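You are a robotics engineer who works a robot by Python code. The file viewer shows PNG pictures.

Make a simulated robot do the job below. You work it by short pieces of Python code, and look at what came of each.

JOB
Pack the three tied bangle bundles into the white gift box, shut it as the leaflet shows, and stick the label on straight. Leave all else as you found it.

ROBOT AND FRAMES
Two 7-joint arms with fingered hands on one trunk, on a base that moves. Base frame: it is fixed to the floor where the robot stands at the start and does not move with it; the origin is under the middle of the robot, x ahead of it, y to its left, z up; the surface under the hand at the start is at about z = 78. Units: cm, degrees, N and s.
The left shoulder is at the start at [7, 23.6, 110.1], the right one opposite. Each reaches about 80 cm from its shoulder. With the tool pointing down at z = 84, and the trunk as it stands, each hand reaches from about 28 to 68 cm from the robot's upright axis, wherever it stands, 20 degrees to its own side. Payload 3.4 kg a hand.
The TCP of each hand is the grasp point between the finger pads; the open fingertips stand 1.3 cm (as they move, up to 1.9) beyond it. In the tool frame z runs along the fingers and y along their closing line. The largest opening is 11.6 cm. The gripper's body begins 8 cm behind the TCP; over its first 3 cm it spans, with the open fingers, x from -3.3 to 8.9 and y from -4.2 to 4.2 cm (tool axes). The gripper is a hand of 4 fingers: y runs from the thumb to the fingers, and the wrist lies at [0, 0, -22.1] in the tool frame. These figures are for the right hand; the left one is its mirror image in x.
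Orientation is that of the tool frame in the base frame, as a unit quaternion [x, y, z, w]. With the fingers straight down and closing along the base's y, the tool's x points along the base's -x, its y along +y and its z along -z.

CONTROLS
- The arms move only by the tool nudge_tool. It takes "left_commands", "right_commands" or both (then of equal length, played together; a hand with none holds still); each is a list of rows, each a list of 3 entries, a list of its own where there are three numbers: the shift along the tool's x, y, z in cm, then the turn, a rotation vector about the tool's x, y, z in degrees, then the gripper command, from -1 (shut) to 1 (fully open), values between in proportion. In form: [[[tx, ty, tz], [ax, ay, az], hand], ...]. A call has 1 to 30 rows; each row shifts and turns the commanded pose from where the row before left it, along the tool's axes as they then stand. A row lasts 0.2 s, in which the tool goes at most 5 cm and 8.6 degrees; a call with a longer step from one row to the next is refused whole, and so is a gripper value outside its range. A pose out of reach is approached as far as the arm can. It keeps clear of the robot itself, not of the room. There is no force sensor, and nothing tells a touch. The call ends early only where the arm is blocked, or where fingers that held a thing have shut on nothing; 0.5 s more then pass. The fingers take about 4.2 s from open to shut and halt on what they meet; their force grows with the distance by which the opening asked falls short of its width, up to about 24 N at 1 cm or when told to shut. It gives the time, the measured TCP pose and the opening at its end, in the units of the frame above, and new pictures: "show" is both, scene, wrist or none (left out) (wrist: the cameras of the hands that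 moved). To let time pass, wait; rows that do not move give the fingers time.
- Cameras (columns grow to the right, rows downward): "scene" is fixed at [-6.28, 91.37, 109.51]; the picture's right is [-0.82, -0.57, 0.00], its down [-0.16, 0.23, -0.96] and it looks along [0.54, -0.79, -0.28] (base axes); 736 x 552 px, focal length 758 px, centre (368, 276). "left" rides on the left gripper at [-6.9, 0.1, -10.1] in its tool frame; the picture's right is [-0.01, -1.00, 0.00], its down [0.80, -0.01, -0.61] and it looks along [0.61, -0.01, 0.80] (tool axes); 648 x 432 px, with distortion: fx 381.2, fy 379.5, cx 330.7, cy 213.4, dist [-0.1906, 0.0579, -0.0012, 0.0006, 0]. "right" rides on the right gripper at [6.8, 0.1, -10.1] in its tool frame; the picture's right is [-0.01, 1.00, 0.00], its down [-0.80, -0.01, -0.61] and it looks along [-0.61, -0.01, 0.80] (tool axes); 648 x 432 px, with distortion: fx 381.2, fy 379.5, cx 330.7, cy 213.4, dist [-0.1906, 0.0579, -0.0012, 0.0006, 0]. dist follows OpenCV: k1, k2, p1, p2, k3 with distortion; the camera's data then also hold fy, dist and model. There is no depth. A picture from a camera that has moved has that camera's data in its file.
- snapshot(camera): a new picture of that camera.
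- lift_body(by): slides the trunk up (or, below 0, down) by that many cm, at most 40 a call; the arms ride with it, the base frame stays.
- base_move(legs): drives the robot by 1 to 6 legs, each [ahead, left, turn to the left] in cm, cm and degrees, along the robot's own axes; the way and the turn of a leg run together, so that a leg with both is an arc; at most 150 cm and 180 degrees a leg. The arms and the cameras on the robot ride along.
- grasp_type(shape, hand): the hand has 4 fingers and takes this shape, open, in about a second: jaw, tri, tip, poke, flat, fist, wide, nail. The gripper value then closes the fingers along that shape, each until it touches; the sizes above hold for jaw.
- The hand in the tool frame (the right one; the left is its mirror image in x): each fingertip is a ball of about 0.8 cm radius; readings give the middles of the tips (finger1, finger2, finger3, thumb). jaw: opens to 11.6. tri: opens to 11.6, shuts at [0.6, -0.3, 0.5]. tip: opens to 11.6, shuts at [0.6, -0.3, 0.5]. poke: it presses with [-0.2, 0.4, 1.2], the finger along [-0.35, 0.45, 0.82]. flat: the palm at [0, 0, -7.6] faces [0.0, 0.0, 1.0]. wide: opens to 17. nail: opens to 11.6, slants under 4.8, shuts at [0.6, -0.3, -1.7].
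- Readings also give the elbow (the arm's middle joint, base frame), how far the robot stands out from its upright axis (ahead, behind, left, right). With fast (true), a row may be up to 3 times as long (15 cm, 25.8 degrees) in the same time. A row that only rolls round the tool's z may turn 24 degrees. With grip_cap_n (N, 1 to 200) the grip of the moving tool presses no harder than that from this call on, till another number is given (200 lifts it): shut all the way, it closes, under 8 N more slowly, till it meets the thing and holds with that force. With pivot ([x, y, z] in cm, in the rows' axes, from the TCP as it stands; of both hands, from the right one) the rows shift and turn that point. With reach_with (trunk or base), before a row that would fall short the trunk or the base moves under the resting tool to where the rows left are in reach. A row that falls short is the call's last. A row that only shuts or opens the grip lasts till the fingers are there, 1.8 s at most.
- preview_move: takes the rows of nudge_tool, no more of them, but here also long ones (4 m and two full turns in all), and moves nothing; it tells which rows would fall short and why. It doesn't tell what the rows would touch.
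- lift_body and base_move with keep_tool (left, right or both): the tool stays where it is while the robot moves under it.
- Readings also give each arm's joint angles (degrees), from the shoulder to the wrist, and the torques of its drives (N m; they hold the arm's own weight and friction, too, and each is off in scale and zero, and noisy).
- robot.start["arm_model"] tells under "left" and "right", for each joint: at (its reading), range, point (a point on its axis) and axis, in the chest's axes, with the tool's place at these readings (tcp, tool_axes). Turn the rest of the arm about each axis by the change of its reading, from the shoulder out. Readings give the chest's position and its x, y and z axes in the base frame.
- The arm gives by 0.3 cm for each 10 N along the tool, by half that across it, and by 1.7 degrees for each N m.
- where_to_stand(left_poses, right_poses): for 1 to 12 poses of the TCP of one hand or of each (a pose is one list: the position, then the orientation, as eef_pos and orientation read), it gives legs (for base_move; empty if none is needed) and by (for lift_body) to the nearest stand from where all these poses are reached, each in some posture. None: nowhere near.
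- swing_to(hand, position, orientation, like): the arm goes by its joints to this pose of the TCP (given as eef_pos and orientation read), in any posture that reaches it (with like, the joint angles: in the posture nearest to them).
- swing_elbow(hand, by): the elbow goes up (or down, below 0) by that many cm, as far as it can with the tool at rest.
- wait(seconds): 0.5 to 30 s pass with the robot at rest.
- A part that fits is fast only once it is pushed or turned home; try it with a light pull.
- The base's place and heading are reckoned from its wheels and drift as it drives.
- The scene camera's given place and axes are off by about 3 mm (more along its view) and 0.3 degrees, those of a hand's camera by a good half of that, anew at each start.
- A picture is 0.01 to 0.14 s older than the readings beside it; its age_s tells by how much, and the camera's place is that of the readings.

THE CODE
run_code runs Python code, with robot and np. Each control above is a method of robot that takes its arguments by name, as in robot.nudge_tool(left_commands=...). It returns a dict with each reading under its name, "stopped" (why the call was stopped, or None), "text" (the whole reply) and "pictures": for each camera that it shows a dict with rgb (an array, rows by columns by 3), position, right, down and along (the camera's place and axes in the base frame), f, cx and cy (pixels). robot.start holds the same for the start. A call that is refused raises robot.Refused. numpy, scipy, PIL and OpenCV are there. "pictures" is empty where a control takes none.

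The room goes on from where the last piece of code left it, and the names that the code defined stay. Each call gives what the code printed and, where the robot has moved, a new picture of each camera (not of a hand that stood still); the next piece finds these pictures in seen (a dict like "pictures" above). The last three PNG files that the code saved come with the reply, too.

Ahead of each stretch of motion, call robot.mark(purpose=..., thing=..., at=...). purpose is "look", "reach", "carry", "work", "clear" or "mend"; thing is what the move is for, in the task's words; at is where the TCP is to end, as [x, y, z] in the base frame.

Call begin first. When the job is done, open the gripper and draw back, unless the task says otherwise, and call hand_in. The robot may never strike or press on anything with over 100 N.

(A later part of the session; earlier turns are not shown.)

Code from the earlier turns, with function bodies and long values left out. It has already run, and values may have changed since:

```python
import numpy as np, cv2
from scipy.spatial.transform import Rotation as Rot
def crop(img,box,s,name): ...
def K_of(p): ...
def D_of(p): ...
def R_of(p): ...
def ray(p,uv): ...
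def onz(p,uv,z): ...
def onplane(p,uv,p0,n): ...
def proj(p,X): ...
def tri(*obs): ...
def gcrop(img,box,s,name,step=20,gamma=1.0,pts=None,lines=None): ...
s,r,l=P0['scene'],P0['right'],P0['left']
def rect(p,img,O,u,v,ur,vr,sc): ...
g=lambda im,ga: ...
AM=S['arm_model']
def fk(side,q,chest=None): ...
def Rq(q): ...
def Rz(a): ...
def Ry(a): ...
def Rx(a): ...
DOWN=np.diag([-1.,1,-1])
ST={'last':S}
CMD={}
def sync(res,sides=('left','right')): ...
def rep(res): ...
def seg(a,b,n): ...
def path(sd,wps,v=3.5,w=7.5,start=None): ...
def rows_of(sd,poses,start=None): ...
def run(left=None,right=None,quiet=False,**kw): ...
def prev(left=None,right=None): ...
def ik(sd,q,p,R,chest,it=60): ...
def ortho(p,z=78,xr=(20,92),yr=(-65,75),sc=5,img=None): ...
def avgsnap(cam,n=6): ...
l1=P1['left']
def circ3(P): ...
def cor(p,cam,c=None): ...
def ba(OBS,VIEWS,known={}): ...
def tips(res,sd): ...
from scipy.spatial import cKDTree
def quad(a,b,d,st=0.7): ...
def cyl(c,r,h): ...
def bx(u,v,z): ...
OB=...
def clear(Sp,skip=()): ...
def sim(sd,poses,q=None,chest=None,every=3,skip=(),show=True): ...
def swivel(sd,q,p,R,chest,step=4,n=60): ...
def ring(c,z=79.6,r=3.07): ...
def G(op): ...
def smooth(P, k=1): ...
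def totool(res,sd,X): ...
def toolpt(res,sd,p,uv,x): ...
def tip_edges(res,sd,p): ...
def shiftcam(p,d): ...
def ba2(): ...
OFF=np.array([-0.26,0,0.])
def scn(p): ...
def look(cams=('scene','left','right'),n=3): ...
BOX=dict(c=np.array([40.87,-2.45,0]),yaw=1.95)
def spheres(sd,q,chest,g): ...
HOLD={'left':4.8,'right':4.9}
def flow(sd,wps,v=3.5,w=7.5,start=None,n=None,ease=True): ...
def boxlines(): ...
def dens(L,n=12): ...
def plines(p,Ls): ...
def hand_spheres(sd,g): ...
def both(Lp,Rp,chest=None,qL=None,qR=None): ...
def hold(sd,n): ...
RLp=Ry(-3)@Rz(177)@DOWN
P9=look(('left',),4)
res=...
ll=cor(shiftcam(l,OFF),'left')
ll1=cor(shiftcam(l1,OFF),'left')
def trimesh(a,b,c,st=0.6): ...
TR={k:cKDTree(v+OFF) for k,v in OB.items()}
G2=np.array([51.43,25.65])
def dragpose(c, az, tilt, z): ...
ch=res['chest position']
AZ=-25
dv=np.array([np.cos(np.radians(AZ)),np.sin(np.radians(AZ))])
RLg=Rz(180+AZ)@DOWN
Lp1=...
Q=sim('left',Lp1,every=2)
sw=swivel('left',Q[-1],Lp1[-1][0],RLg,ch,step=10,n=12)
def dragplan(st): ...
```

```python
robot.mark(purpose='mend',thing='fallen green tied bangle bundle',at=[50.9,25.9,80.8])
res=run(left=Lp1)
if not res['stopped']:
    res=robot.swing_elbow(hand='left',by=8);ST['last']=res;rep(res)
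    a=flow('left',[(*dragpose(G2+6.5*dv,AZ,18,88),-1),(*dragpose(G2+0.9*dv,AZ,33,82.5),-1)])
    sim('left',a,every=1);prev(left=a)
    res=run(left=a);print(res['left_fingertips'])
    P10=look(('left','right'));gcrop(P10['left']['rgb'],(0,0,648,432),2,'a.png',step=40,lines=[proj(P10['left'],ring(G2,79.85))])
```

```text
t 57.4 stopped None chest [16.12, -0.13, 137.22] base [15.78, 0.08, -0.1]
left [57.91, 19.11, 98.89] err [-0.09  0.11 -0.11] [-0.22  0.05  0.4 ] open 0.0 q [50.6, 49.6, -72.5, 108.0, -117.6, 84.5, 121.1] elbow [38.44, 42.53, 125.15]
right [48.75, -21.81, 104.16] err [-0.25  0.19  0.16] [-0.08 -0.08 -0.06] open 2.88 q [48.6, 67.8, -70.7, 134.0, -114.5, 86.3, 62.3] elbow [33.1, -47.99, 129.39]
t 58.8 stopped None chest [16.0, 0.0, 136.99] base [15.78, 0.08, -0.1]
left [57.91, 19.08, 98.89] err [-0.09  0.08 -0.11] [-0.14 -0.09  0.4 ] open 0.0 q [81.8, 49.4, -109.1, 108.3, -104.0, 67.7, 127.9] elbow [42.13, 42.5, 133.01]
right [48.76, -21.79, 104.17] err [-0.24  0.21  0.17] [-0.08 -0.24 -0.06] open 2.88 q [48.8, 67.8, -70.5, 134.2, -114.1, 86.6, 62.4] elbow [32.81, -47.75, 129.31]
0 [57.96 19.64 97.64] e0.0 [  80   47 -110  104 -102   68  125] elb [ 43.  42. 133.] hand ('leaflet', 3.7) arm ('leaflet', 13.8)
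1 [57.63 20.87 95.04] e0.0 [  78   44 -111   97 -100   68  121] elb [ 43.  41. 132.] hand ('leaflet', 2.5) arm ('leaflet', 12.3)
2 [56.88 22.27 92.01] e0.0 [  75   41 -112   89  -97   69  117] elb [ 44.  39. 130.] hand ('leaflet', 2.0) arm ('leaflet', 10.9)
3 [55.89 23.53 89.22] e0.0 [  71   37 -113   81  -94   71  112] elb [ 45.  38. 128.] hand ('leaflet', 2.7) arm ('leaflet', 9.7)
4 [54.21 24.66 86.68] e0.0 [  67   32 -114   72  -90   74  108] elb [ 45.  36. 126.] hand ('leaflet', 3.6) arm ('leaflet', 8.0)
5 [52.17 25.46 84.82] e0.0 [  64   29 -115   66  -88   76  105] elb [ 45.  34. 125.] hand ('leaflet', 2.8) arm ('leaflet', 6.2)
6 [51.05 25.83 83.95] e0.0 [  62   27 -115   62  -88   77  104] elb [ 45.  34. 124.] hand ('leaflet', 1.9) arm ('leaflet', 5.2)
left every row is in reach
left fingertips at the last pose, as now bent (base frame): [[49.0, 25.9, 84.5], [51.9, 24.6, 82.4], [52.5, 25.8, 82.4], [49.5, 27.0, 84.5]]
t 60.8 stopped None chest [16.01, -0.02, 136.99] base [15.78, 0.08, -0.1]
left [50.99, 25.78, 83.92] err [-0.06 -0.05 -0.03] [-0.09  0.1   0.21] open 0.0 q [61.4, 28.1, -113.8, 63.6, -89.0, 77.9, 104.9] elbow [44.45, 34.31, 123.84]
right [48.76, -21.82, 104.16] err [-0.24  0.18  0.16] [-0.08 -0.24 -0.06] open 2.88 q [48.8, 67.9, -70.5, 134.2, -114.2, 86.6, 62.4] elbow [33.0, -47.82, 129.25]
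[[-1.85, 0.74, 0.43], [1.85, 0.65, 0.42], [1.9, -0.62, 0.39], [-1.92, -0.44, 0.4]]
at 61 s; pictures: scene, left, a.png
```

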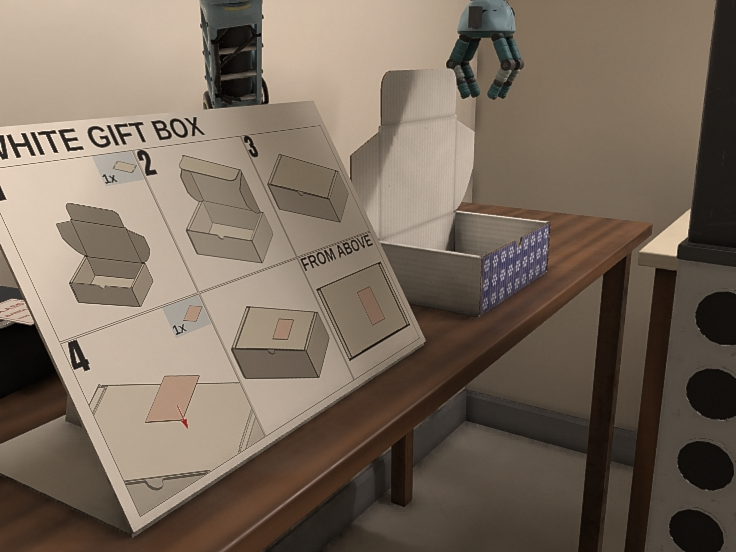

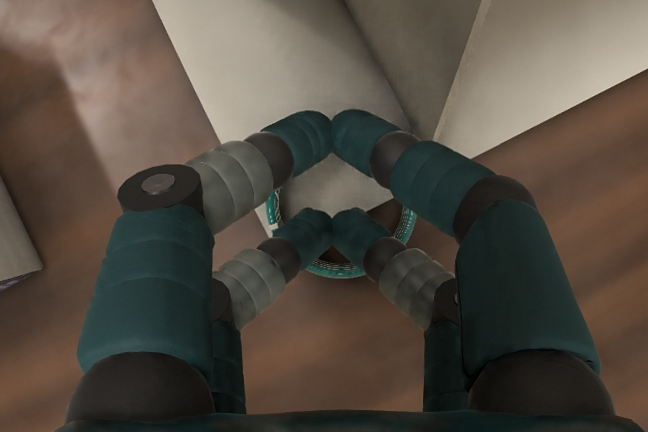

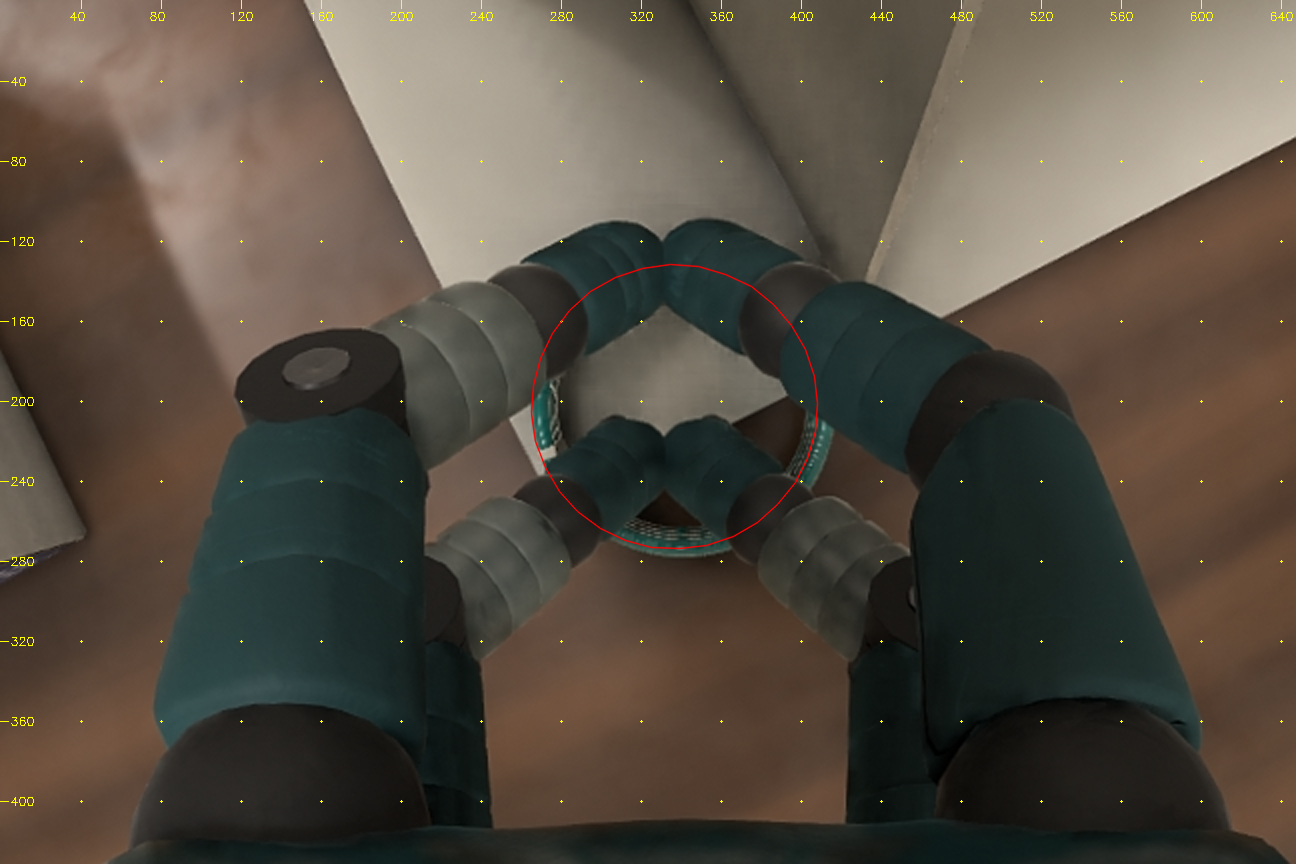

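```python
c,rad=circ3([onz(P10['left'],uv,79.85) for uv in [(272,226),(269.5,205),(340,275),(412,220),(404,240),(315,270)]]);print(c,rad);G2=c
b=path('left',[(*dragpose(G2+0.2*dv,AZ,33,79.3),-1,1.1)])
c=[(*dragpose(G2+(0.2+10.8*f)*dv,AZ,33-17*f,79.3-0.1*f),-1) for f in np.r_[0.04,0.1,np.linspace(0.18,0.96,9),1]]
sim('left',b+c,every=2);prev(left=b+c)
robot.mark(purpose='mend',thing='fallen green tied bangle bundle',at=list(c[-1][0]))
res=run(left=b+c)
G3=G2+10*dv
up=path('left',[(c[-1][0]+[-0.4,0.2,2.5],None,-1,1.3)])
res=run(left=up)
```

```text
[51.52 25.84] 3.123085149819505
0 [50.87 25.99 82.89] e0.0 [  60   26 -114   60  -89   77  103] elb [ 44.  33. 123.] hand ('leaflet', 1.6) arm ('leaflet', 4.5)
2 [50.5  26.32 80.75] e0.0 [  57   24 -114   54  -89   75  100] elb [ 44.  32. 122.] hand ('leaflet', 0.9) arm ('leaflet', 3.2)
4 [51.44 25.88 80.7 ] e0.0 [  57   23 -113   53  -89   74  100] elb [ 44.  32. 122.] hand ('leaflet', 1.7) arm ('leaflet', 3.5)
6 [53.11 25.1  80.61] e0.0 [  57   22 -113   52  -89   72  100] elb [ 44.  32. 122.] hand ('leaflet', 3.0) arm ('leaflet', 4.1)
8 [54.95 24.24 80.51] e0.0 [  58   21 -112   50  -90   70   99] elb [ 45.  31. 122.] hand ('leaflet', 4.5) arm ('leaflet', 4.6)
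10 [56.8  23.38 80.4 ] e0.0 [  58   20 -111   48  -90   68   98] elb [ 45.  30. 122.] hand ('leaflet', 6.3) arm ('leaflet', 5.1)
12 [58.65 22.52 80.29] e0.0 [  58   18 -110   45  -90   66   97] elb [ 45.  30. 122.] hand ('leaflet', 8.1) arm ('leaflet', 5.5)
14 [59.96 21.91 80.2 ] e0.0 [  58   17 -110   43  -90   64   96] elb [ 45.  29. 122.] hand ('leaflet', 9.1) arm ('leaflet', 5.7)
left every row is in reach
left fingertips at the last pose, as now bent (base frame): [[57.8, 22.0, 80.3], [61.2, 20.5, 79.3], [61.8, 21.7, 79.3], [58.4, 23.2, 80.3]]
t 64.3 stopped None chest [16.02, -0.04, 136.99] base [15.78, 0.08, -0.1]
left [59.96, 22.14, 80.12] err [ 0.    0.23 -0.08] [0.03 0.01 0.27] open 0.0 q [57.8, 18.3, -109.2, 45.0, -91.1, 64.0, 97.4] elbow [45.02, 29.52, 122.08]
right [48.76, -21.83, 104.16] err [-0.24  0.17  0.16] [-0.08 -0.08 -0.06] open 2.88 q [48.8, 67.9, -70.5, 134.3, -114.2, 86.6, 62.4] elbow [32.93, -47.91, 129.36]
t 65.2 stopped None chest [16.07, -0.08, 137.11] base [15.78, 0.08, -0.1]
left [59.52, 22.23, 82.66] err [-0.04  0.12 -0.04] [-0.11 -0.1   0.3 ] open 0.0 q [62.4, 23.6, -111.8, 56.1, -91.1, 64.6, 102.6] elbow [45.58, 32.29, 124.38]
right [48.77, -21.82, 104.14] err [-0.23  0.18  0.14] [-0.08 -0.08 -0.06] open 2.88 q [48.6, 67.8, -70.6, 134.1, -114.4, 86.4, 62.4] elbow [32.71, -47.97, 129.31]
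at 65 s; pictures: scene, left
```

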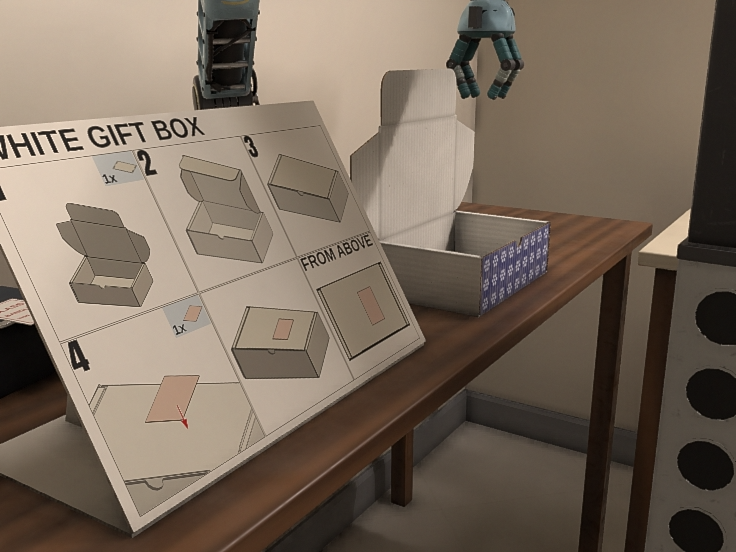

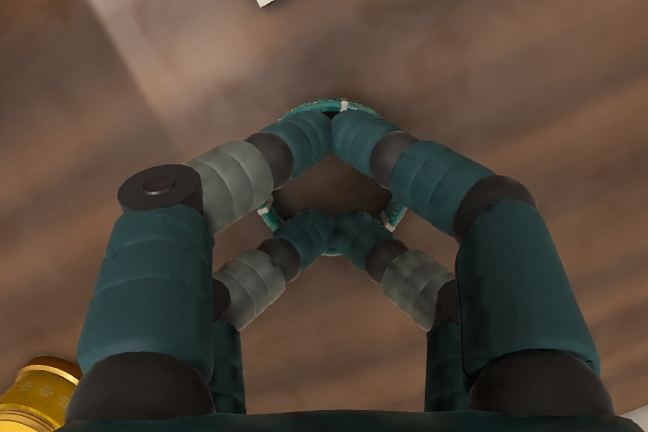

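```python
p=look(('left',))['left'];G3,rad=circ3([onz(p,uv,79.6) for uv in [(344.5,106),(263,210),(390,227)]]);print(G3,rad)
RLg2=Rz(162)@DOWN
a=seg((CMD['left'][0],CMD['left'][1],G(7.8)),(np.array([*G3,82]),RLg2,G(7.8)),6)
a+=[a[-1]]
b=path('left',[((*G3,79.6),RLg2,None,0.9)],start=a[-1])
sim('left',a+b,every=2)
robot.mark(purpose='mend',thing='fallen green tied bangle bundle',at=[*G3,79.6])
res=run(left=a)
```

```text
[59.79 21.64] 3.0737023746526995
0 [59.59 22.03 82.59] e0.0 [  62   25 -112   59  -92   62  105] elb [ 45.  33. 124.] hand ('lid', 8.1) arm ('leaflet', 7.2)
2 [59.67 21.87 82.35] e0.0 [  63   29 -113   66  -97   56  111] elb [ 45.  35. 125.] hand ('leaflet', 7.6) arm ('leaflet', 6.4)
4 [59.75 21.72 82.12] e0.0 [  63   33 -114   71 -102   50  119] elb [ 44.  36. 125.] hand ('leaflet', 6.7) arm ('leaflet', 5.5)
6 [59.79 21.64 82.  ] e0.0 [  63   34 -114   74 -105   47  122] elb [ 44.  37. 125.] hand ('leaflet', 6.3) arm ('leaflet', 4.8)
8 [59.79 21.64 80.4 ] e0.0 [  61   32 -114   70 -104   46  121] elb [ 44.  36. 124.] hand ('leaflet', 6.0) arm ('leaflet', 4.0)
9 [59.79 21.64 79.6 ] e0.0 [  60   31 -114   67 -104   45  120] elb [ 44.  35. 124.] hand ('leaflet', 5.9) arm ('leaflet', 3.5)
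t 67.2 stopped None chest [16.06, -0.06, 137.11] base [15.78, 0.08, -0.1]
left [59.86, 21.64, 81.98] err [ 0.07 -0.   -0.02] [-0.02 -0.11 -0.06] open 7.69 q [63.2, 34.7, -114.1, 74.7, -105.9, 47.3, 123.3] elbow [43.64, 36.92, 124.89]
right [48.77, -21.81, 104.16] err [-0.23  0.19  0.16] [-0.08 -0.08 -0.06] open 2.88 q [48.6, 67.8, -70.6, 134.1, -114.4, 86.4, 62.4] elbow [32.71, -47.97, 129.31]
at 67 s; pictures: scene, left
```

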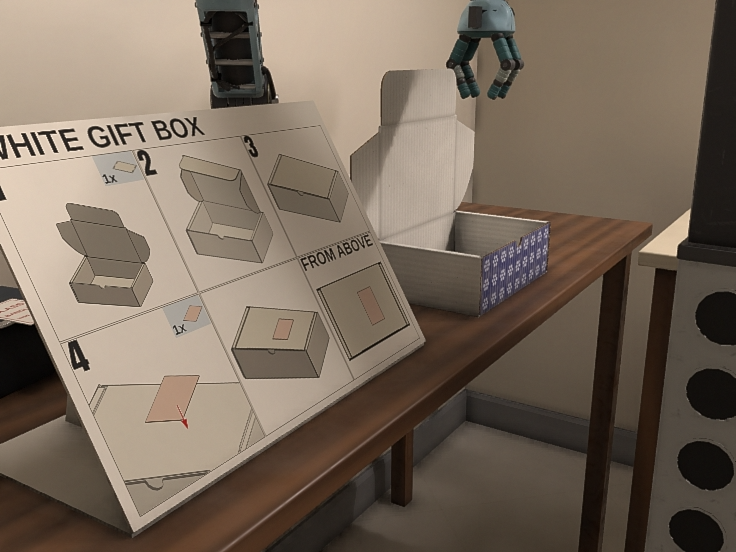

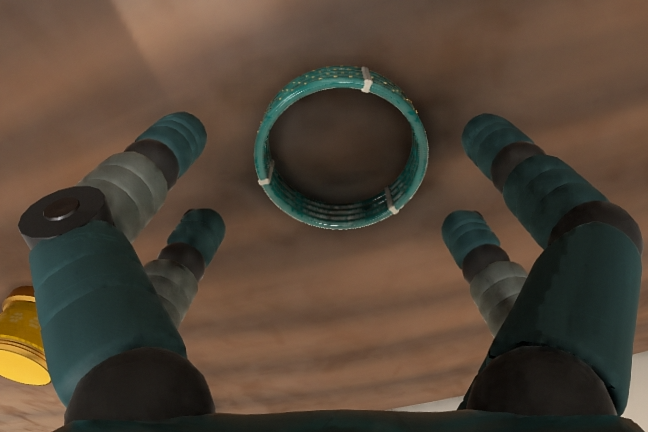

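```python
p=look(('left',))['left'];G3,rad=circ3([onz(p,uv,79.6) for uv in [(367.5,86),(264.5,182),(393.5,209.5)]]);print(G3,rad)
res=run(left=path('left',[((*G3,79.58),RLg2,None,0.9),(None,None,-1)]),grip_cap_n=6);print(res['left_fingertips']);HOLD['left']=4.8
RLf=Rz(180)@DOWN
Lp=flow('left',[((*G3,86),RLg2),((59.5,19,98),RLg2),((55,16,106.5),Rz(160)@DOWN),((46,15.4,106.5),Rz(155)@DOWN),((42,12,100),Rz(150)@DOWN),((40,4,93),Rz(165)@DOWN),(bx(-2.4,0,87.5),RLf),(bx(-2.9,0,83),RLf)],v=3.6)
Lq=path('left',[(bx(-2.9,0,80.3),RLf,None,0.9),(bx(-2.9,0,79.8),RLf,None,0.25)],start=Lp[-1])
sim('left',Lp+Lq,every=2);prev(left=Lp+Lq);both(Lp+Lq,hold('right',1))
```

```text
[59.89 21.82] 3.0334618281330696
t 69.8 stopped None chest [16.06, -0.06, 137.11] base [15.78, 0.08, -0.1]
left [60.01, 21.82, 79.4] err [ 0.12  0.   -0.18] [-0.02 -0.11 -0.06] open 4.9 q [59.6, 31.5, -113.6, 67.7, -104.5, 44.8, 120.1] elbow [43.36, 35.56, 124.0]
right [48.77, -21.81, 104.16] err [-0.23  0.19  0.16] [-0.08 -0.08 -0.06] open 2.88 q [48.6, 67.8, -70.6, 134.1, -114.4, 86.4, 62.4] elbow [32.71, -47.97, 129.31]
[[-1.91, 3.25, 0.55], [1.88, 3.54, 0.54], [1.87, -3.23, 0.5], [-1.91, -3.09, 0.36]]
0 [59.89 21.82 80.97] e0.0 [  61   33 -114   71 -105   47  121] elb [ 44.  36. 125.] hand ('leaflet', 6.0) arm ('leaflet', 4.4)
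2 [59.88 21.77 87.14] e0.0 [  69   40 -113   85 -106   53  125] elb [ 43.  39. 128.] hand ('leaflet', 4.7) arm ('leaflet', 7.6)
4 [59.72 20.26 93.96] e0.0 [  77   45 -112   97 -104   61  130] elb [ 43.  41. 131.] hand ('leaflet', 2.2) arm ('leaflet', 11.5)
6 [ 58.98  18.19 100.68] e0.0 [  84   47 -109  106 -101   69  133] elb [ 43.  42. 134.] hand ('leaflet', 6.4) arm ('lid', 16.7)
8 [ 55.38  16.08 106.44] e0.0 [  90   50 -106  118  -98   76  140] elb [ 43.  43. 136.] hand ('lid', 4.8) arm ('lid', 19.1)
10 [ 48.48  15.62 106.5 ] e0.0 [  90   54 -109  133 -103   77  147] elb [ 41.  44. 136.] hand ('lid', 1.7) arm ('lid', 17.8)
12 [ 43.63  14.14 104.03] e0.0 [  86   52 -113  140 -112   76  154] elb [ 42.  43. 135.] hand ('lid', 3.7) arm ('lid', 15.5)
14 [41.37 10.36 98.17] e0.0 [  76   39 -117  133 -123   73  165] elb [ 45.  39. 131.] hand ('lid', 2.4) arm ('lid', 10.1)
16 [40.21  4.97 93.8 ] e0.0 [  54   30 -103  122 -133   83  172] elb [ 43.  35. 122.] hand ('lid', 3.4) arm ('lid', 7.1)
18 [38.99 -1.19 89.63] e0.0 [  29   18  -87  107 -150   91  172] elb [ 36.  29. 114.] hand ('box', 4.0) arm ('lid', 5.8)
20 [38.15 -2.55 84.51] e0.0 [  20   13  -84   96 -158   85  171] elb [ 33.  27. 112.] hand ('box', 1.9) arm ('lid', 5.6)
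22 [38.02 -2.55 82.1 ] e0.0 [  20   12  -84   91 -159   81  171] elb [ 32.  27. 112.] hand ('box', 1.4) arm ('lid', 5.7)
24 [38.02 -2.55 80.3 ] e0.0 [  19   11  -85   86 -159   78  170] elb [ 32.  26. 111.] hand ('box', 1.4) arm ('lid', 5.7)
26 [38.02 -2.55 79.8 ] e0.0 [  19   11  -85   85 -159   77  170] elb [ 32.  26. 111.] hand ('box', 1.4) arm ('lid', 5.7)
left every row is in reach
left fingertips at the last pose, as now bent (base frame): [[36.2, -5.8, 79.3], [40.0, -6.1, 79.3], [40.0, 0.7, 79.3], [36.2, 0.5, 79.4]]
hand-hand [36.8 36.6 36.3 35.4 34.3 32.6 31.  29.4 27.8 27.  26.6 26.6 26.3 25.3 23.8 21.5 19.2 16.7 14.3 13.  13.1 13.3 13.4 13.6 13.8 13.9 14. ]
at 70 s; pictures: scene, left
```

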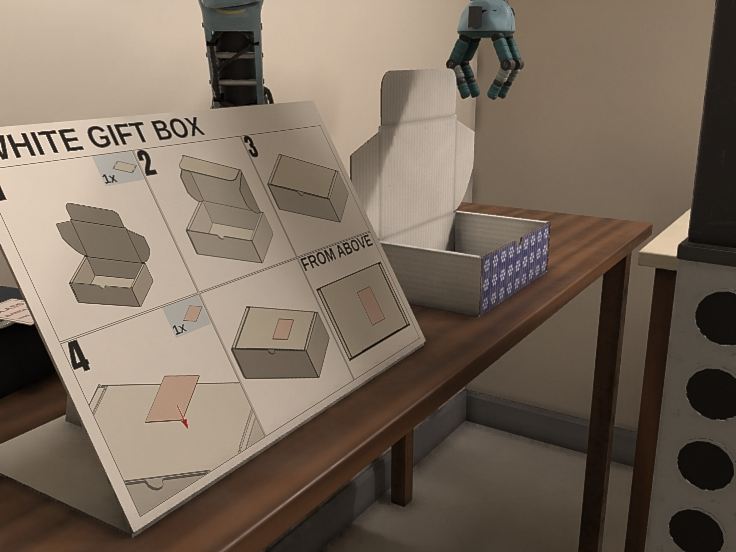

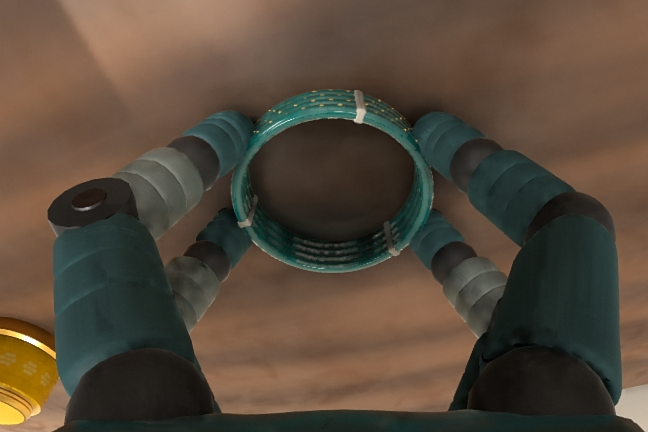

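```python
Lp=flow('left',[((60,21.3,83),RLg2),((60.5,18,91),RLg2),((59.5,16.2,100),RLg2),((55,15.7,106.8),Rz(160)@DOWN),((46,15.4,106.8),Rz(155)@DOWN),((42,12,100),Rz(150)@DOWN),((40,4,93),Rz(165)@DOWN),(bx(-2.4,0,87.5),RLf),(bx(-2.9,0,83),RLf)],v=3.6)
prev(left=Lp)
robot.mark(purpose='carry',thing='green tied bangle bundle into the white gift box',at=list(bx(-2.9,0,79.8)))
res=run(left=Lp)
P11=look();gcrop(P11['left']['rgb'],(0,0,648,432),2,'a.png',step=40,lines=[proj(P11['left'],ring(bx(3.3,sg*4.2,0),79.85)) for sg in (-1,1)]+plines(P11['left'],boxlines()[2:]))
```

```text
left every row is in reach
left fingertips at the last pose, as now bent (base frame): [[36.2, -5.8, 82.5], [40.0, -6.1, 82.5], [40.0, 0.7, 82.5], [36.2, 0.5, 82.6]]
t 74.8 stopped None chest [16.02, -0.21, 137.11] base [15.78, 0.08, -0.1]
left [38.03, -2.69, 82.98] err [ 0.01 -0.14 -0.02] [0. 0. 0.] open 4.9 q [19.9, 12.6, -84.3, 93.0, -159.0, 82.9, 171.4] elbow [32.56, 26.82, 111.9]
right [48.84, -21.98, 104.02] err [-0.16  0.02  0.02] [ 0.   -0.16 -0.06] open 2.88 q [50.3, 67.9, -72.4, 133.9, -114.1, 85.8, 62.5] elbow [33.23, -48.1, 129.64]
at 75 s; pictures: scene, left, a.png
```

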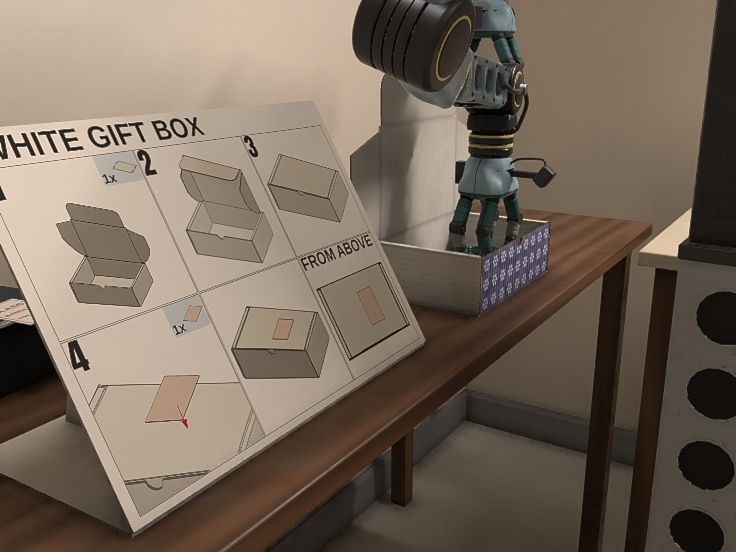

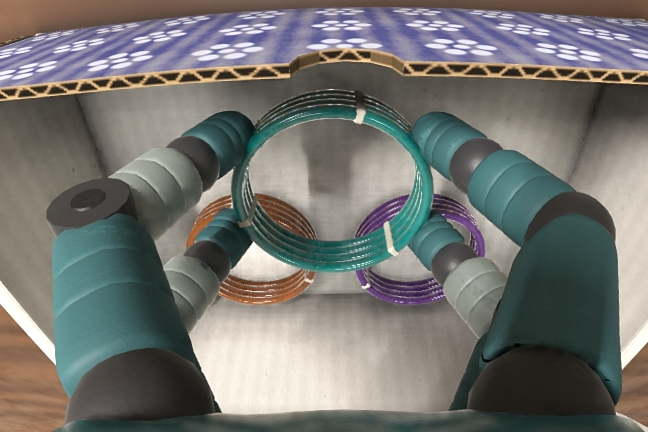

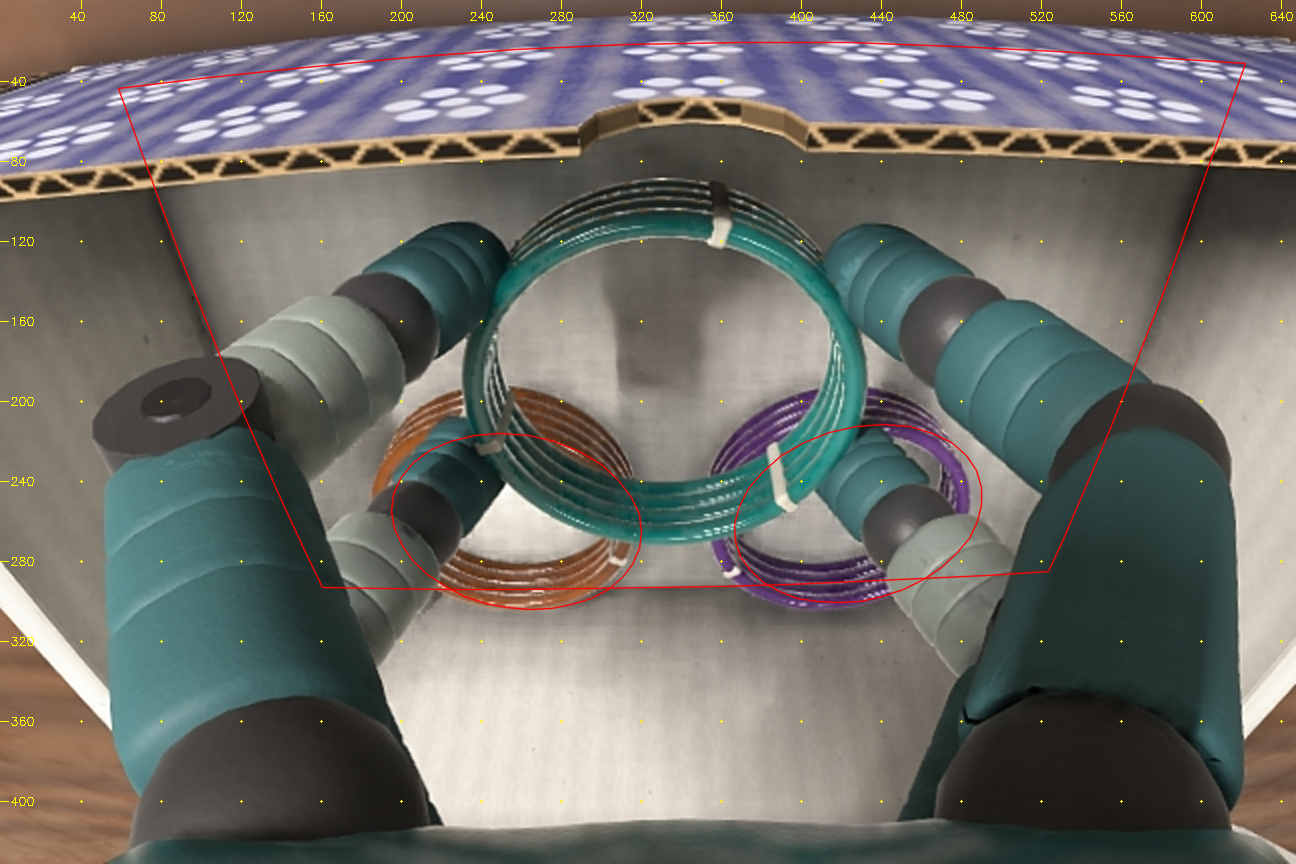

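```python
res=run(left=path('left',[(bx(-2.85,-0.1,80.3),RLf,None,0.9),(bx(-2.85,-0.1,79.8),RLf,None,0.25)]),quiet=True)
robot.mark(purpose='clear',thing='green tied bangle bundle',at=list(bx(-2.5,0,88)))
res=run(left=path('left',[(None,None,G(7.4))]),quiet=True);HOLD['left']=None;print(res['left_opening'])
if res['left_opening']>7:
    res=run(left=path('left',[(bx(-2.85,-0.1,82),None,None,1.1),(bx(-2.7,0,85),None)]))
```

```text
7.48
t 78.8 stopped None chest [16.03, -0.19, 137.11] base [15.78, 0.08, -0.1]
left [38.28, -2.62, 84.92] err [ 0.06 -0.08 -0.08] [-0.11 -0.11  0.  ] open 7.48 q [20.1, 13.4, -83.0, 97.0, -158.6, 86.2, 171.4] elbow [32.32, 27.15, 111.89]
right [48.85, -21.97, 104.02] err [-0.15  0.03  0.02] [ 0.   -0.16 -0.06] open 2.88 q [50.3, 67.9, -72.4, 133.8, -114.1, 85.8, 62.5] elbow [33.23, -48.1, 129.64]
at 79 s; pictures: scene, left
```

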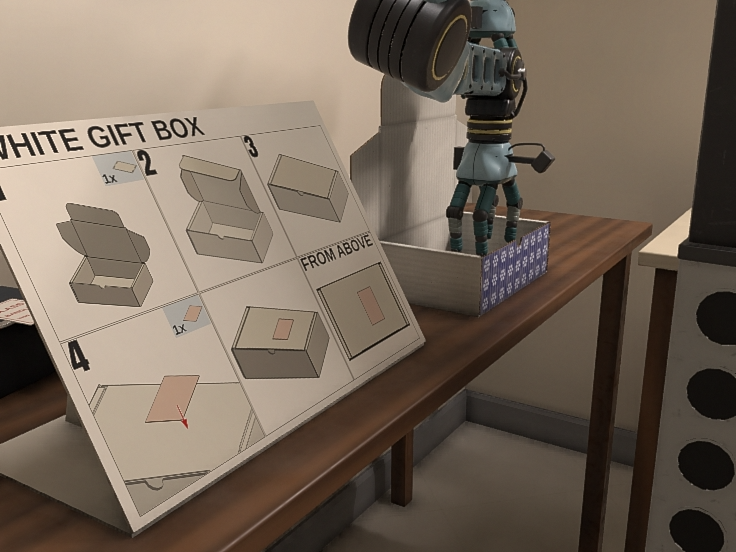

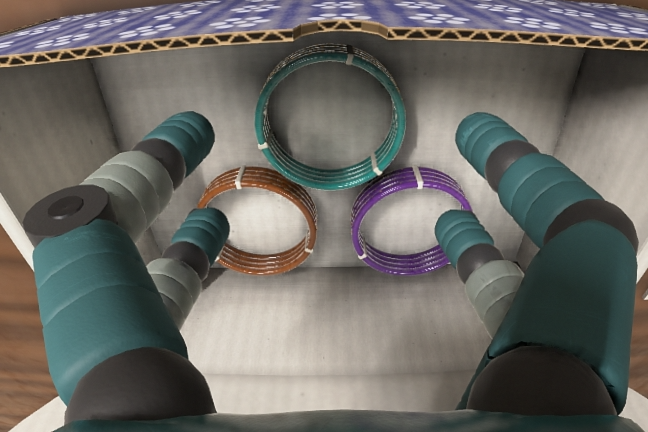

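```python
Rr=dict(res);Rr['left_eef_pos']=[50.99,25.78,83.92];Rr['left_orientation']=Rot.from_matrix(dragpose(G2,AZ,33,80)[1]).as_quat()
R=Rq(Rr['left_orientation']);t=np.array(Rr['left_eef_pos']);print('closed knuckle',totool(Rr,'left',onplane(P10['left'],(157,184),t-2.75*R[:,0],R[:,0])))
LID=dict(u=7.6,z=85.6,w=10.85,L=15.0)
def lidax(al):
    B=Rz(BOX['yaw']);a=np.radians(al);return bx(LID['u'],0,LID['z']),B@[-np.sin(a),0,np.cos(a)],B@[-np.cos(a),0,-np.sin(a)],B@[0,1.,0]
def sideax(sg,al,ph):
    O,eh,n,v=lidax(al);f=np.radians(ph);return O+sg*LID['w']*v,eh,sg*v*np.cos(f)+n*np.sin(f)
def tuckax(al,ps):
    O,eh,n,v=lidax(al);f=np.radians(ps);return O+LID['L']*eh,eh*np.cos(f)+n*np.sin(f),n*np.cos(f)-eh*np.sin(f),v
SIDE=[(6.7*np.sin(a),6.7-6.55*np.cos(a)) for a in np.linspace(0,np.pi/2,7)]+[(6.7,12.0),(0,14.35)]
TUCK=[(0,-10.6)]+[(4+2.5*np.sin(a),-8.1-2.5*np.cos(a)) for a in np.linspace(0,np.pi/2,5)];TUCK+=[(e,-v) for e,v in TUCK[::-1]]
def lidlines(al,phl,phr,ps):
    O,eh,n,v=lidax(al);w=LID['w'];L=[[O-w*v,O-w*v+LID['L']*eh,O+w*v+LID['L']*eh,O+w*v]]
    for sg,ph in ((1,phl),(-1,phr)):
        C,eh,d=sideax(sg,al,ph);L.append([C+a*d+b*eh for a,b in SIDE])
    C,e,m,v=tuckax(al,ps);L.append([C+a*e+b*v for a,b in TUCK]);return L
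def fill(poly,st=0.45):
    c=np.mean(poly,0);return np.vstack([trimesh(c,a,b,st) for a,b in zip(poly,list(poly[1:])+[poly[0]])])
def boxcloud(): return np.vstack([quad(bx(-7.65,v,78),bx(7.7,v,78),bx(-7.65,v,85.65),.5) for v in (-12.15,-11.15,11.15,12.15)]+[quad(bx(u,-12,78),bx(u,12,78),bx(u,-12,85.65),.5) for u in (-7.55,7.6)])
def frame(sd,z,c):
    x=c if sd=='right' else -c;return np.stack([x,np.cross(z,x),z],1)
def sidepose(sd,al,ph,g,tau=5,back=0,d0=4.2,h0=10.6):
    C,eh,d=sideax(1 if sd=='left' else -1,al,ph);t=np.radians(tau);z=-eh*np.cos(t)-d*np.sin(t);R=frame(sd,z,d*np.cos(t)-eh*np.sin(t))
    return C+d0*d+h0*eh-(0.5+back)*z,R,g
def pclear(sd,pose,state):
    h=hand_spheres(sd,pose[2]);H=pose[0]+h[:,:3]@pose[1].T;o={}
    for k,X in list(zip(('lid','L','R','tuck'),[fill(L) for L in lidlines(*state)]))+[('box',boxcloud())]:
        d=cKDTree(X).query(H)[0]-h[:,3];o[k]=(round(float(d.min()),1),int(d.argmin()))
    o['leaf']=round(float((TR['leaflet'].query(H)[0]-h[:,3]).min()),1);o['table']=round(float((H[:,2]-h[:,3]).min()-78),1);return o
for sd in ('left','right'):
    for al,ph in ((0,0),(0,20),(0,50),(0,104),(40,104)): print(sd,al,ph,pclear(sd,sidepose(sd,al,ph,G(0.25)),(al,ph,ph,0)))
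states=[(0,p) for p in np.linspace(0,104,14)]+[(a,104) for a in np.linspace(0,40,9)[1:]]
for bxp,cz in ((4,137),(0,137),(0,128),(-4,128),(4,120),(0,120)):
    print('stand',bxp,cz)
    for sd,q0 in (('left',[50,40,-75,90,-115,90,70]),('right',[50,50,-72,90,-114,86,40])):
        ps=[sidepose(sd,a,p,-1) for a,p in states];Q=sim(sd,ps,q=q0,chest=[bxp,0,cz],show=False)
        for i in (0,13,21): print('  ',sd,states[i],np.round(Q[i]),'e%.1f'%np.linalg.norm(fk(sd,Q[i],[bxp,0,cz])[0]-ps[i][0]),fk(sd,Q[i],[bxp,0,cz])[2][[3,5]].round().tolist())
```

```text
closed knuckle [-2.75  3.96 -3.51]
left 0 0 {'lid': (1.7, 24), 'L': (0.1, 8), 'R': (23.2, 24), 'tuck': (1.8, 35), 'box': (10.0, 24), 'leaf': 1.1, 'table': 17.2}
left 0 20 {'lid': (1.7, 24), 'L': (0.1, 8), 'R': (22.2, 28), 'tuck': (1.8, 35), 'box': (9.9, 24), 'leaf': 4.1, 'table': 17.2}
left 0 50 {'lid': (1.7, 16), 'L': (0.1, 8), 'R': (19.7, 28), 'tuck': (1.6, 35), 'box': (9.8, 8), 'leaf': 4.9, 'table': 17.2}
left 0 104 {'lid': (0.5, 28), 'L': (0.1, 0), 'R': (13.7, 12), 'tuck': (0.5, 28), 'box': (9.6, 0), 'leaf': 9.0, 'table': 17.2}
left 40 104 {'lid': (0.5, 28), 'L': (0.1, 0), 'R': (13.7, 12), 'tuck': (0.5, 28), 'box': (3.3, 0), 'leaf': 10.7, 'table': 10.8}
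right 0 0 {'lid': (1.7, 0), 'L': (23.2, 0), 'R': (0.1, 16), 'tuck': (1.8, 35), 'box': (10.0, 8), 'leaf': 35.6, 'table': 17.2}
right 0 20 {'lid': (1.7, 8), 'L': (22.2, 12), 'R': (0.1, 16), 'tuck': (1.8, 35), 'box': (9.9, 8), 'leaf': 35.1, 'table': 17.2}
right 0 50 {'lid': (1.7, 8), 'L': (19.7, 12), 'R': (0.1, 24), 'tuck': (1.6, 35), 'box': (9.8, 24), 'leaf': 32.5, 'table': 17.2}
right 0 104 {'lid': (0.5, 12), 'L': (13.7, 28), 'R': (0.1, 24), 'tuck': (0.5, 12), 'box': (9.6, 16), 'leaf': 28.5, 'table': 17.2}
right 40 104 {'lid': (0.5, 12), 'L': (13.7, 28), 'R': (0.1, 24), 'tuck': (0.5, 12), 'box': (3.3, 16), 'leaf': 29.0, 'table': 10.8}
stand 4 137
   left (0, np.float64(0.0)) [  51.   38.  -74.   98. -118.   80.   58.] e0.0 [[29.0, 38.0, 123.0], [48.0, 15.0, 119.0]]
   left (0, np.float64(104.0)) [  37.   26.  -64.  104. -141.   96.  169.] e0.0 [[27.0, 33.0, 117.0], [42.0, 7.0, 119.0]]
   left (np.float64(40.0), 104) [  25.   40.  -72.  118. -164.   75.  172.] e3.1 [[21.0, 39.0, 117.0], [32.0, 11.0, 113.0]]
   right (0, np.float64(0.0)) [  49.   43.  -71.   96. -116.   80.   47.] e0.0 [[28.0, -40.0, 124.0], [49.0, -19.0, 119.0]]
   right (0, np.float64(104.0)) [  35.   34.  -62.  107. -138.   93.  162.] e0.0 [[26.0, -37.0, 118.0], [43.0, -12.0, 119.0]]
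   right (np.float64(40.0), 104) [  23.   51.  -71.  122. -164.   66.  172.] e2.8 [[19.0, -43.0, 120.0], [32.0, -16.0, 113.0]]
stand 0 137
   left (0, np.float64(0.0)) [  54.   33.  -73.   87. -116.   80.   52.] e0.0 [[27.0, 36.0, 123.0], [48.0, 15.0, 119.0]]
   left (0, np.float64(104.0)) [  41.   23.  -64.   95. -138.   93.  165.] e0.0 [[25.0, 32.0, 118.0], [42.0, 7.0, 119.0]]
   left (np.float64(40.0), 104) [  29.   37.  -73.  113. -164.   73.  172.] e2.7 [[19.0, 38.0, 117.0], [31.0, 10.0, 113.0]]
   right (0, np.float64(0.0)) [  52.   38.  -70.   85. -115.   80.   41.] e0.0 [[26.0, -38.0, 124.0], [49.0, -19.0, 119.0]]
   right (0, np.float64(104.0)) [  40.   31.  -61.   98. -136.   91.  157.] e0.0 [[24.0, -35.0, 119.0], [43.0, -12.0, 119.0]]
   right (np.float64(40.0), 104) [  28.   48.  -73.  117. -164.   65.  172.] e2.3 [[17.0, -42.0, 119.0], [30.0, -16.0, 112.0]]
stand 0 128
   left (0, np.float64(0.0)) [  60.   36.  -69.   95. -110.   91.   56.] e0.0 [[28.0, 38.0, 117.0], [48.0, 15.0, 119.0]]
   left (0, np.float64(104.0)) [  51.   25.  -63.  103. -128.  103.  170.] e0.0 [[28.0, 33.0, 113.0], [42.0, 7.0, 119.0]]
   left (np.float64(40.0), 104) [  30.   38.  -67.  128. -164.   88.  172.] e2.4 [[19.0, 38.0, 109.0], [29.0, 10.0, 112.0]]
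   right (0, np.float64(0.0)) [  59.   41.  -66.   94. -109.   91.   45.] e0.0 [[26.0, -40.0, 118.0], [49.0, -19.0, 119.0]]
   right (0, np.float64(104.0)) [  49.   33.  -60.  107. -126.  101.  162.] e0.0 [[26.0, -37.0, 113.0], [43.0, -12.0, 119.0]]
   right (np.float64(40.0), 104) [  28.   51.  -66.  133. -164.   79.  172.] e1.9 [[17.0, -43.0, 112.0], [28.0, -15.0, 111.0]]
stand -4 128
   left (0, np.float64(0.0)) [  63.   31.  -69.   83. -110.   90.   49.] e0.0 [[25.0, 35.0, 118.0], [48.0, 15.0, 119.0]]
   left (0, np.float64(104.0)) [  54.   22.  -62.   93. -128.  101.  164.] e0.0 [[25.0, 32.0, 114.0], [42.0, 7.0, 119.0]]
   left (np.float64(40.0), 104) [  34.   36.  -68.  121. -164.   85.  172.] e1.9 [[17.0, 38.0, 109.0], [28.0, 9.0, 111.0]]
   right (0, np.float64(0.0)) [  62.   35.  -66.   81. -109.   90.   39.] e0.0 [[24.0, -37.0, 118.0], [49.0, -19.0, 119.0]]
   right (0, np.float64(104.0)) [  53.   29.  -59.   96. -126.  100.  156.] e0.0 [[23.0, -35.0, 114.0], [43.0, -12.0, 119.0]]
   right (np.float64(40.0), 104) [  33.   48.  -68.  126. -164.   76.  172.] e1.5 [[15.0, -42.0, 112.0], [27.0, -14.0, 111.0]]
stand 4 120
   left (0, np.float64(0.0)) [  65.   41.  -63.  109. -103.  100.   64.] e0.0 [[32.0, 40.0, 112.0], [48.0, 15.0, 119.0]]
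   left (0, np.float64(104.0)) [  51.   26.  -53.  115. -122.  115.  172.] e0.9 [[32.0, 33.0, 105.0], [43.0, 8.0, 118.0]]
   left (np.float64(40.0), 104) [  30.   36.  -62.  144. -164.  106.  172.] e2.5 [[24.0, 38.0, 100.0], [28.0, 10.0, 112.0]]
   right (0, np.float64(0.0)) [  63.   47.  -61.  108. -101.  100.   53.] e0.0 [[30.0, -42.0, 112.0], [49.0, -19.0, 119.0]]
   right (0, np.float64(104.0)) [  58.   37.  -59.  119. -113.  110.  172.] e0.0 [[31.0, -38.0, 109.0], [43.0, -12.0, 119.0]]
   right (np.float64(40.0), 104) [  29.   45.  -62.  144. -164.   99.  172.] e2.5 [[22.0, -41.0, 102.0], [29.0, -13.0, 110.0]]
stand 0 120
   left (0, np.float64(0.0)) [  67.   36.  -64.   98. -104.  100.   58.] e0.0 [[29.0, 38.0, 112.0], [48.0, 15.0, 119.0]]
   left (0, np.float64(104.0)) [  57.   23.  -56.  106. -122.  114.  172.] e0.0 [[29.0, 32.0, 107.0], [42.0, 7.0, 119.0]]
   left (np.float64(40.0), 104) [  34.   35.  -63.  137. -164.  103.  172.] e1.9 [[21.0, 37.0, 101.0], [27.0, 9.0, 111.0]]
   right (0, np.float64(0.0)) [  66.   41.  -61.   97. -103.  100.   48.] e0.0 [[28.0, -40.0, 112.0], [49.0, -19.0, 119.0]]
   right (0, np.float64(104.0)) [  60.   34.  -58.  110. -115.  109.  166.] e0.0 [[28.0, -37.0, 109.0], [43.0, -12.0, 119.0]]
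   right (np.float64(40.0), 104) [  29.   50.  -60.  143. -164.   92.  172.] e1.3 [[18.0, -43.0, 104.0], [26.0, -14.0, 110.0]]
at 79 s; pictures: none, as the robot has not moved
```

```python
def flipcam(pose): return pose[0],pose[1]@Rz(180),pose[2]
def tuckpose(al,ps,g,roll=None,gam=75,e0=5.0,v0=-8.6,far=True,off=0.0):
    # right hand from the right side; near fingertip pair on the flap at (e0,v0); roll = direction of the hand's own plane from the vertical
    C,e,m,v=tuckax(al,ps);P=C+e0*e+v0*v-off*m
    _,e2,m2,_=tuckax(0,al+ps if roll is None else roll);t=np.radians(gam)
    z=-e2*np.cos(t)+v*np.sin(t);c=e2*np.sin(t)+v*np.cos(t)
    return P+1.9*c-0.45*z,frame('right',z,c if far else -c),g
def margin(sd,q):
    rg=np.array(AM[sd]['range']);return float(np.minimum(q-rg[:,0],rg[:,1]-q).min())
def allik(sd,pose,chest,n=60,seed=0):
    rng=np.random.default_rng(seed);rg=np.array(AM[sd]['range']);out=[]
    for i in range(n):
        q0=rng.uniform(rg[:,0],rg[:,1]);q0[:4]=rng.uniform([0,10,-120,50],[90,80,20,120])
        q,e=ik(sd,q0,pose[0],pose[1],chest,it=80)
        if e<0.1:out.append(q)
    return out
def wflip(q):
    q=np.array(q,float);w=lambda a:(a+180)%360-180;q[4]=w(q[4]+180);q[5]*=-1;q[6]=w(q[6]+180);return q
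for bxp,cz in ((6,137),(0,137),(0,130)):
    ch=[bxp,0,cz];print('stand',ch)
    for sd,q0 in (('left',[75,40,-100,90,-105,75,60]),('right',[75,45,-100,90,-105,75,45])):
        ps=[flipcam(sidepose(sd,a,p,-1,tau=15)) for a,p in states];q1=np.array(q0,float);q1[6]-=180;Q=sim(sd,ps,q=q1,chest=ch,show=False)
        print('  crease-side',sd,[np.round(Q[i]).astype(int).tolist() for i in (0,13,21)],'e%.1f'%max(np.linalg.norm(fk(sd,q,ch)[0]-p[0]) for q,p in zip(Q,ps)))
        ps=[sidepose(sd,a,p,-1) for a,p in states];Q=sim(sd,ps,q=wflip([52,38,-72,90,-115,80,50]),chest=ch,show=False)
        print('  wrist-flip ',sd,[np.round(Q[i]).astype(int).tolist() for i in (0,13,21)],'e%.1f'%max(np.linalg.norm(fk(sd,q,ch)[0]-p[0]) for q,p in zip(Q,ps)))
    for far in (True,False):
        ps=[tuckpose(40,p,-1,far=far) for p in np.linspace(0,75,8)]
        for q0 in ([20,50,-50,100,-120,60,0],wflip([20,50,-50,100,-120,60,0])):
          for j7 in (-100,100):
            q1=np.array(q0,float);q1[6]=j7;Q=sim('right',[ps[0]]*2+ps,q=q1,chest=ch,show=False)[2:]
            e=max(np.linalg.norm(fk('right',q,ch)[0]-p[0]) for q,p in zip(Q,ps))
            if e<0.2:print('  tuck far',far,[np.round(Q[i]).astype(int).tolist() for i in (0,-1)])
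```

```text
stand [6, 0, 137]
  crease-side left [[67, 48, -97, 104, -103, 58, -121], [51, 32, -88, 113, -142, 89, 9], [68, -3, -147, 109, -164, 102, 76]] e0.2
  wrist-flip  left [[49, 41, -74, 102, 61, -81, -120], [34, 27, -64, 108, 37, -97, -9], [19, 33, -91, 115, -26, -86, 19]] e0.0
  crease-side right [[67, 53, -96, 101, -98, 59, -135], [53, 42, -89, 118, -141, 83, 2], [71, 4, -147, 114, -164, 99, 72]] e1.4
  wrist-flip  right [[49, 46, -73, 102, 64, -79, -130], [35, 37, -64, 112, 42, -93, -15], [13, 45, -84, 121, -28, -75, 16]] e0.0
  tuck far True [[-24, 58, -22, 113, -43, 47, 115], [-21, 26, -14, 77, -49, 79, 24]]
  tuck far True [[-24, 58, -22, 113, 137, -47, -65], [-21, 26, -14, 77, 131, -79, -156]]
  tuck far True [[-26, 54, -18, 113, 131, -50, -61], [-22, 23, -11, 77, 127, -80, -154]]
  tuck far False [[-24, 58, -22, 113, -43, 47, -65], [-21, 26, -14, 77, -49, 79, -156]]
  tuck far False [[-26, 54, -18, 113, -49, 50, -61], [-22, 23, -11, 77, -53, 80, -154]]
  tuck far False [[63, 72, -125, 113, 18, 39, -112], [-9, 44, -46, 77, -18, 68, -172]]
  tuck far False [[-24, 58, -22, 113, 137, -47, 115], [-21, 26, -14, 77, 131, -79, 24]]
stand [0, 0, 137]
  crease-side left [[68, 40, -94, 88, -96, 60, -131], [58, 28, -89, 101, -135, 83, 3], [73, -1, -147, 105, -164, 92, 73]] e0.0
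  wrist-flip  left [[53, 33, -73, 87, 63, -80, -128], [40, 23, -63, 95, 41, -94, -16], [23, 31, -86, 110, -19, -81, 16]] e0.0
  crease-side right [[68, 44, -93, 85, -92, 61, -144], [59, 37, -90, 105, -134, 78, -4], [77, 6, -147, 110, -164, 89, 69]] e1.1
  wrist-flip  right [[54, 38, -72, 85, 66, -79, -138], [41, 31, -63, 98, 45, -90, -22], [19, 43, -79, 115, -20, -70, 11]] e0.0
  tuck far True [[-10, 51, -25, 103, -50, 53, 124], [-10, 23, -14, 68, -52, 81, 28]]
  tuck far True [[-10, 50, -24, 103, 130, -53, -56], [-10, 22, -14, 68, 128, -81, -151]]
  tuck far True [[-10, 51, -25, 103, 131, -53, -56], [-10, 23, -14, 68, 128, -81, -152]]
  tuck far False [[-11, 50, -24, 103, -50, 53, -56], [-10, 22, -14, 68, -52, 81, -151]]
  tuck far False [[-10, 51, -25, 103, -49, 53, -56], [-10, 23, -14, 68, -52, 81, -152]]
  tuck far False [[83, 57, -145, 103, 36, 47, -117], [8, 43, -60, 68, -9, 69, -172]]
  tuck far False [[-10, 51, -25, 103, 130, -53, 124], [-10, 23, -14, 68, 128, -81, 28]]
stand [0, 0, 130]
  crease-side left [[75, 44, -91, 95, -93, 67, -128], [69, 31, -90, 109, -125, 87, 6], [80, 6, -139, 119, -164, 98, 67]] e0.0
  wrist-flip  left [[58, 36, -69, 94, 68, -89, -125], [48, 25, -62, 102, 49, -102, -11], [34, 34, -90, 123, -11, -91, 15]] e0.0
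  crease-side right [[75, 48, -91, 92, -89, 69, -140], [70, 40, -90, 113, -124, 83, -2], [88, 10, -147, 125, -164, 92, 70]] e0.6
  wrist-flip  right [[59, 41, -68, 92, 71, -87, -135], [49, 34, -62, 105, 53, -98, -19], [28, 48, -83, 129, -12, -80, 10]] e0.0
  tuck far True [[-13, 60, -19, 116, -46, 48, 132], [-19, 28, -10, 90, -51, 74, 40]]
  tuck far True [[-13, 60, -19, 116, 134, -48, -48], [-19, 28, -9, 90, 129, -74, -140]]
  tuck far True [[-12, 61, -21, 116, 136, -47, -49], [-18, 29, -11, 90, 130, -73, -141]]
  tuck far False [[-13, 60, -19, 116, -46, 48, -48], [-19, 28, -9, 90, -51, 74, -140]]
  tuck far False [[-12, 61, -21, 116, -44, 47, -49], [-18, 29, -11, 90, -50, 73, -141]]
  tuck far False [[97, 69, -147, 116, 24, 40, -102], [10, 57, -64, 90, -1, 59, -172]]
  tuck far False [[-13, 60, -19, 116, 134, -48, 132], [-19, 28, -10, 90, 129, -74, 40]]
at 79 s; pictures: none, as the robot has not moved
```

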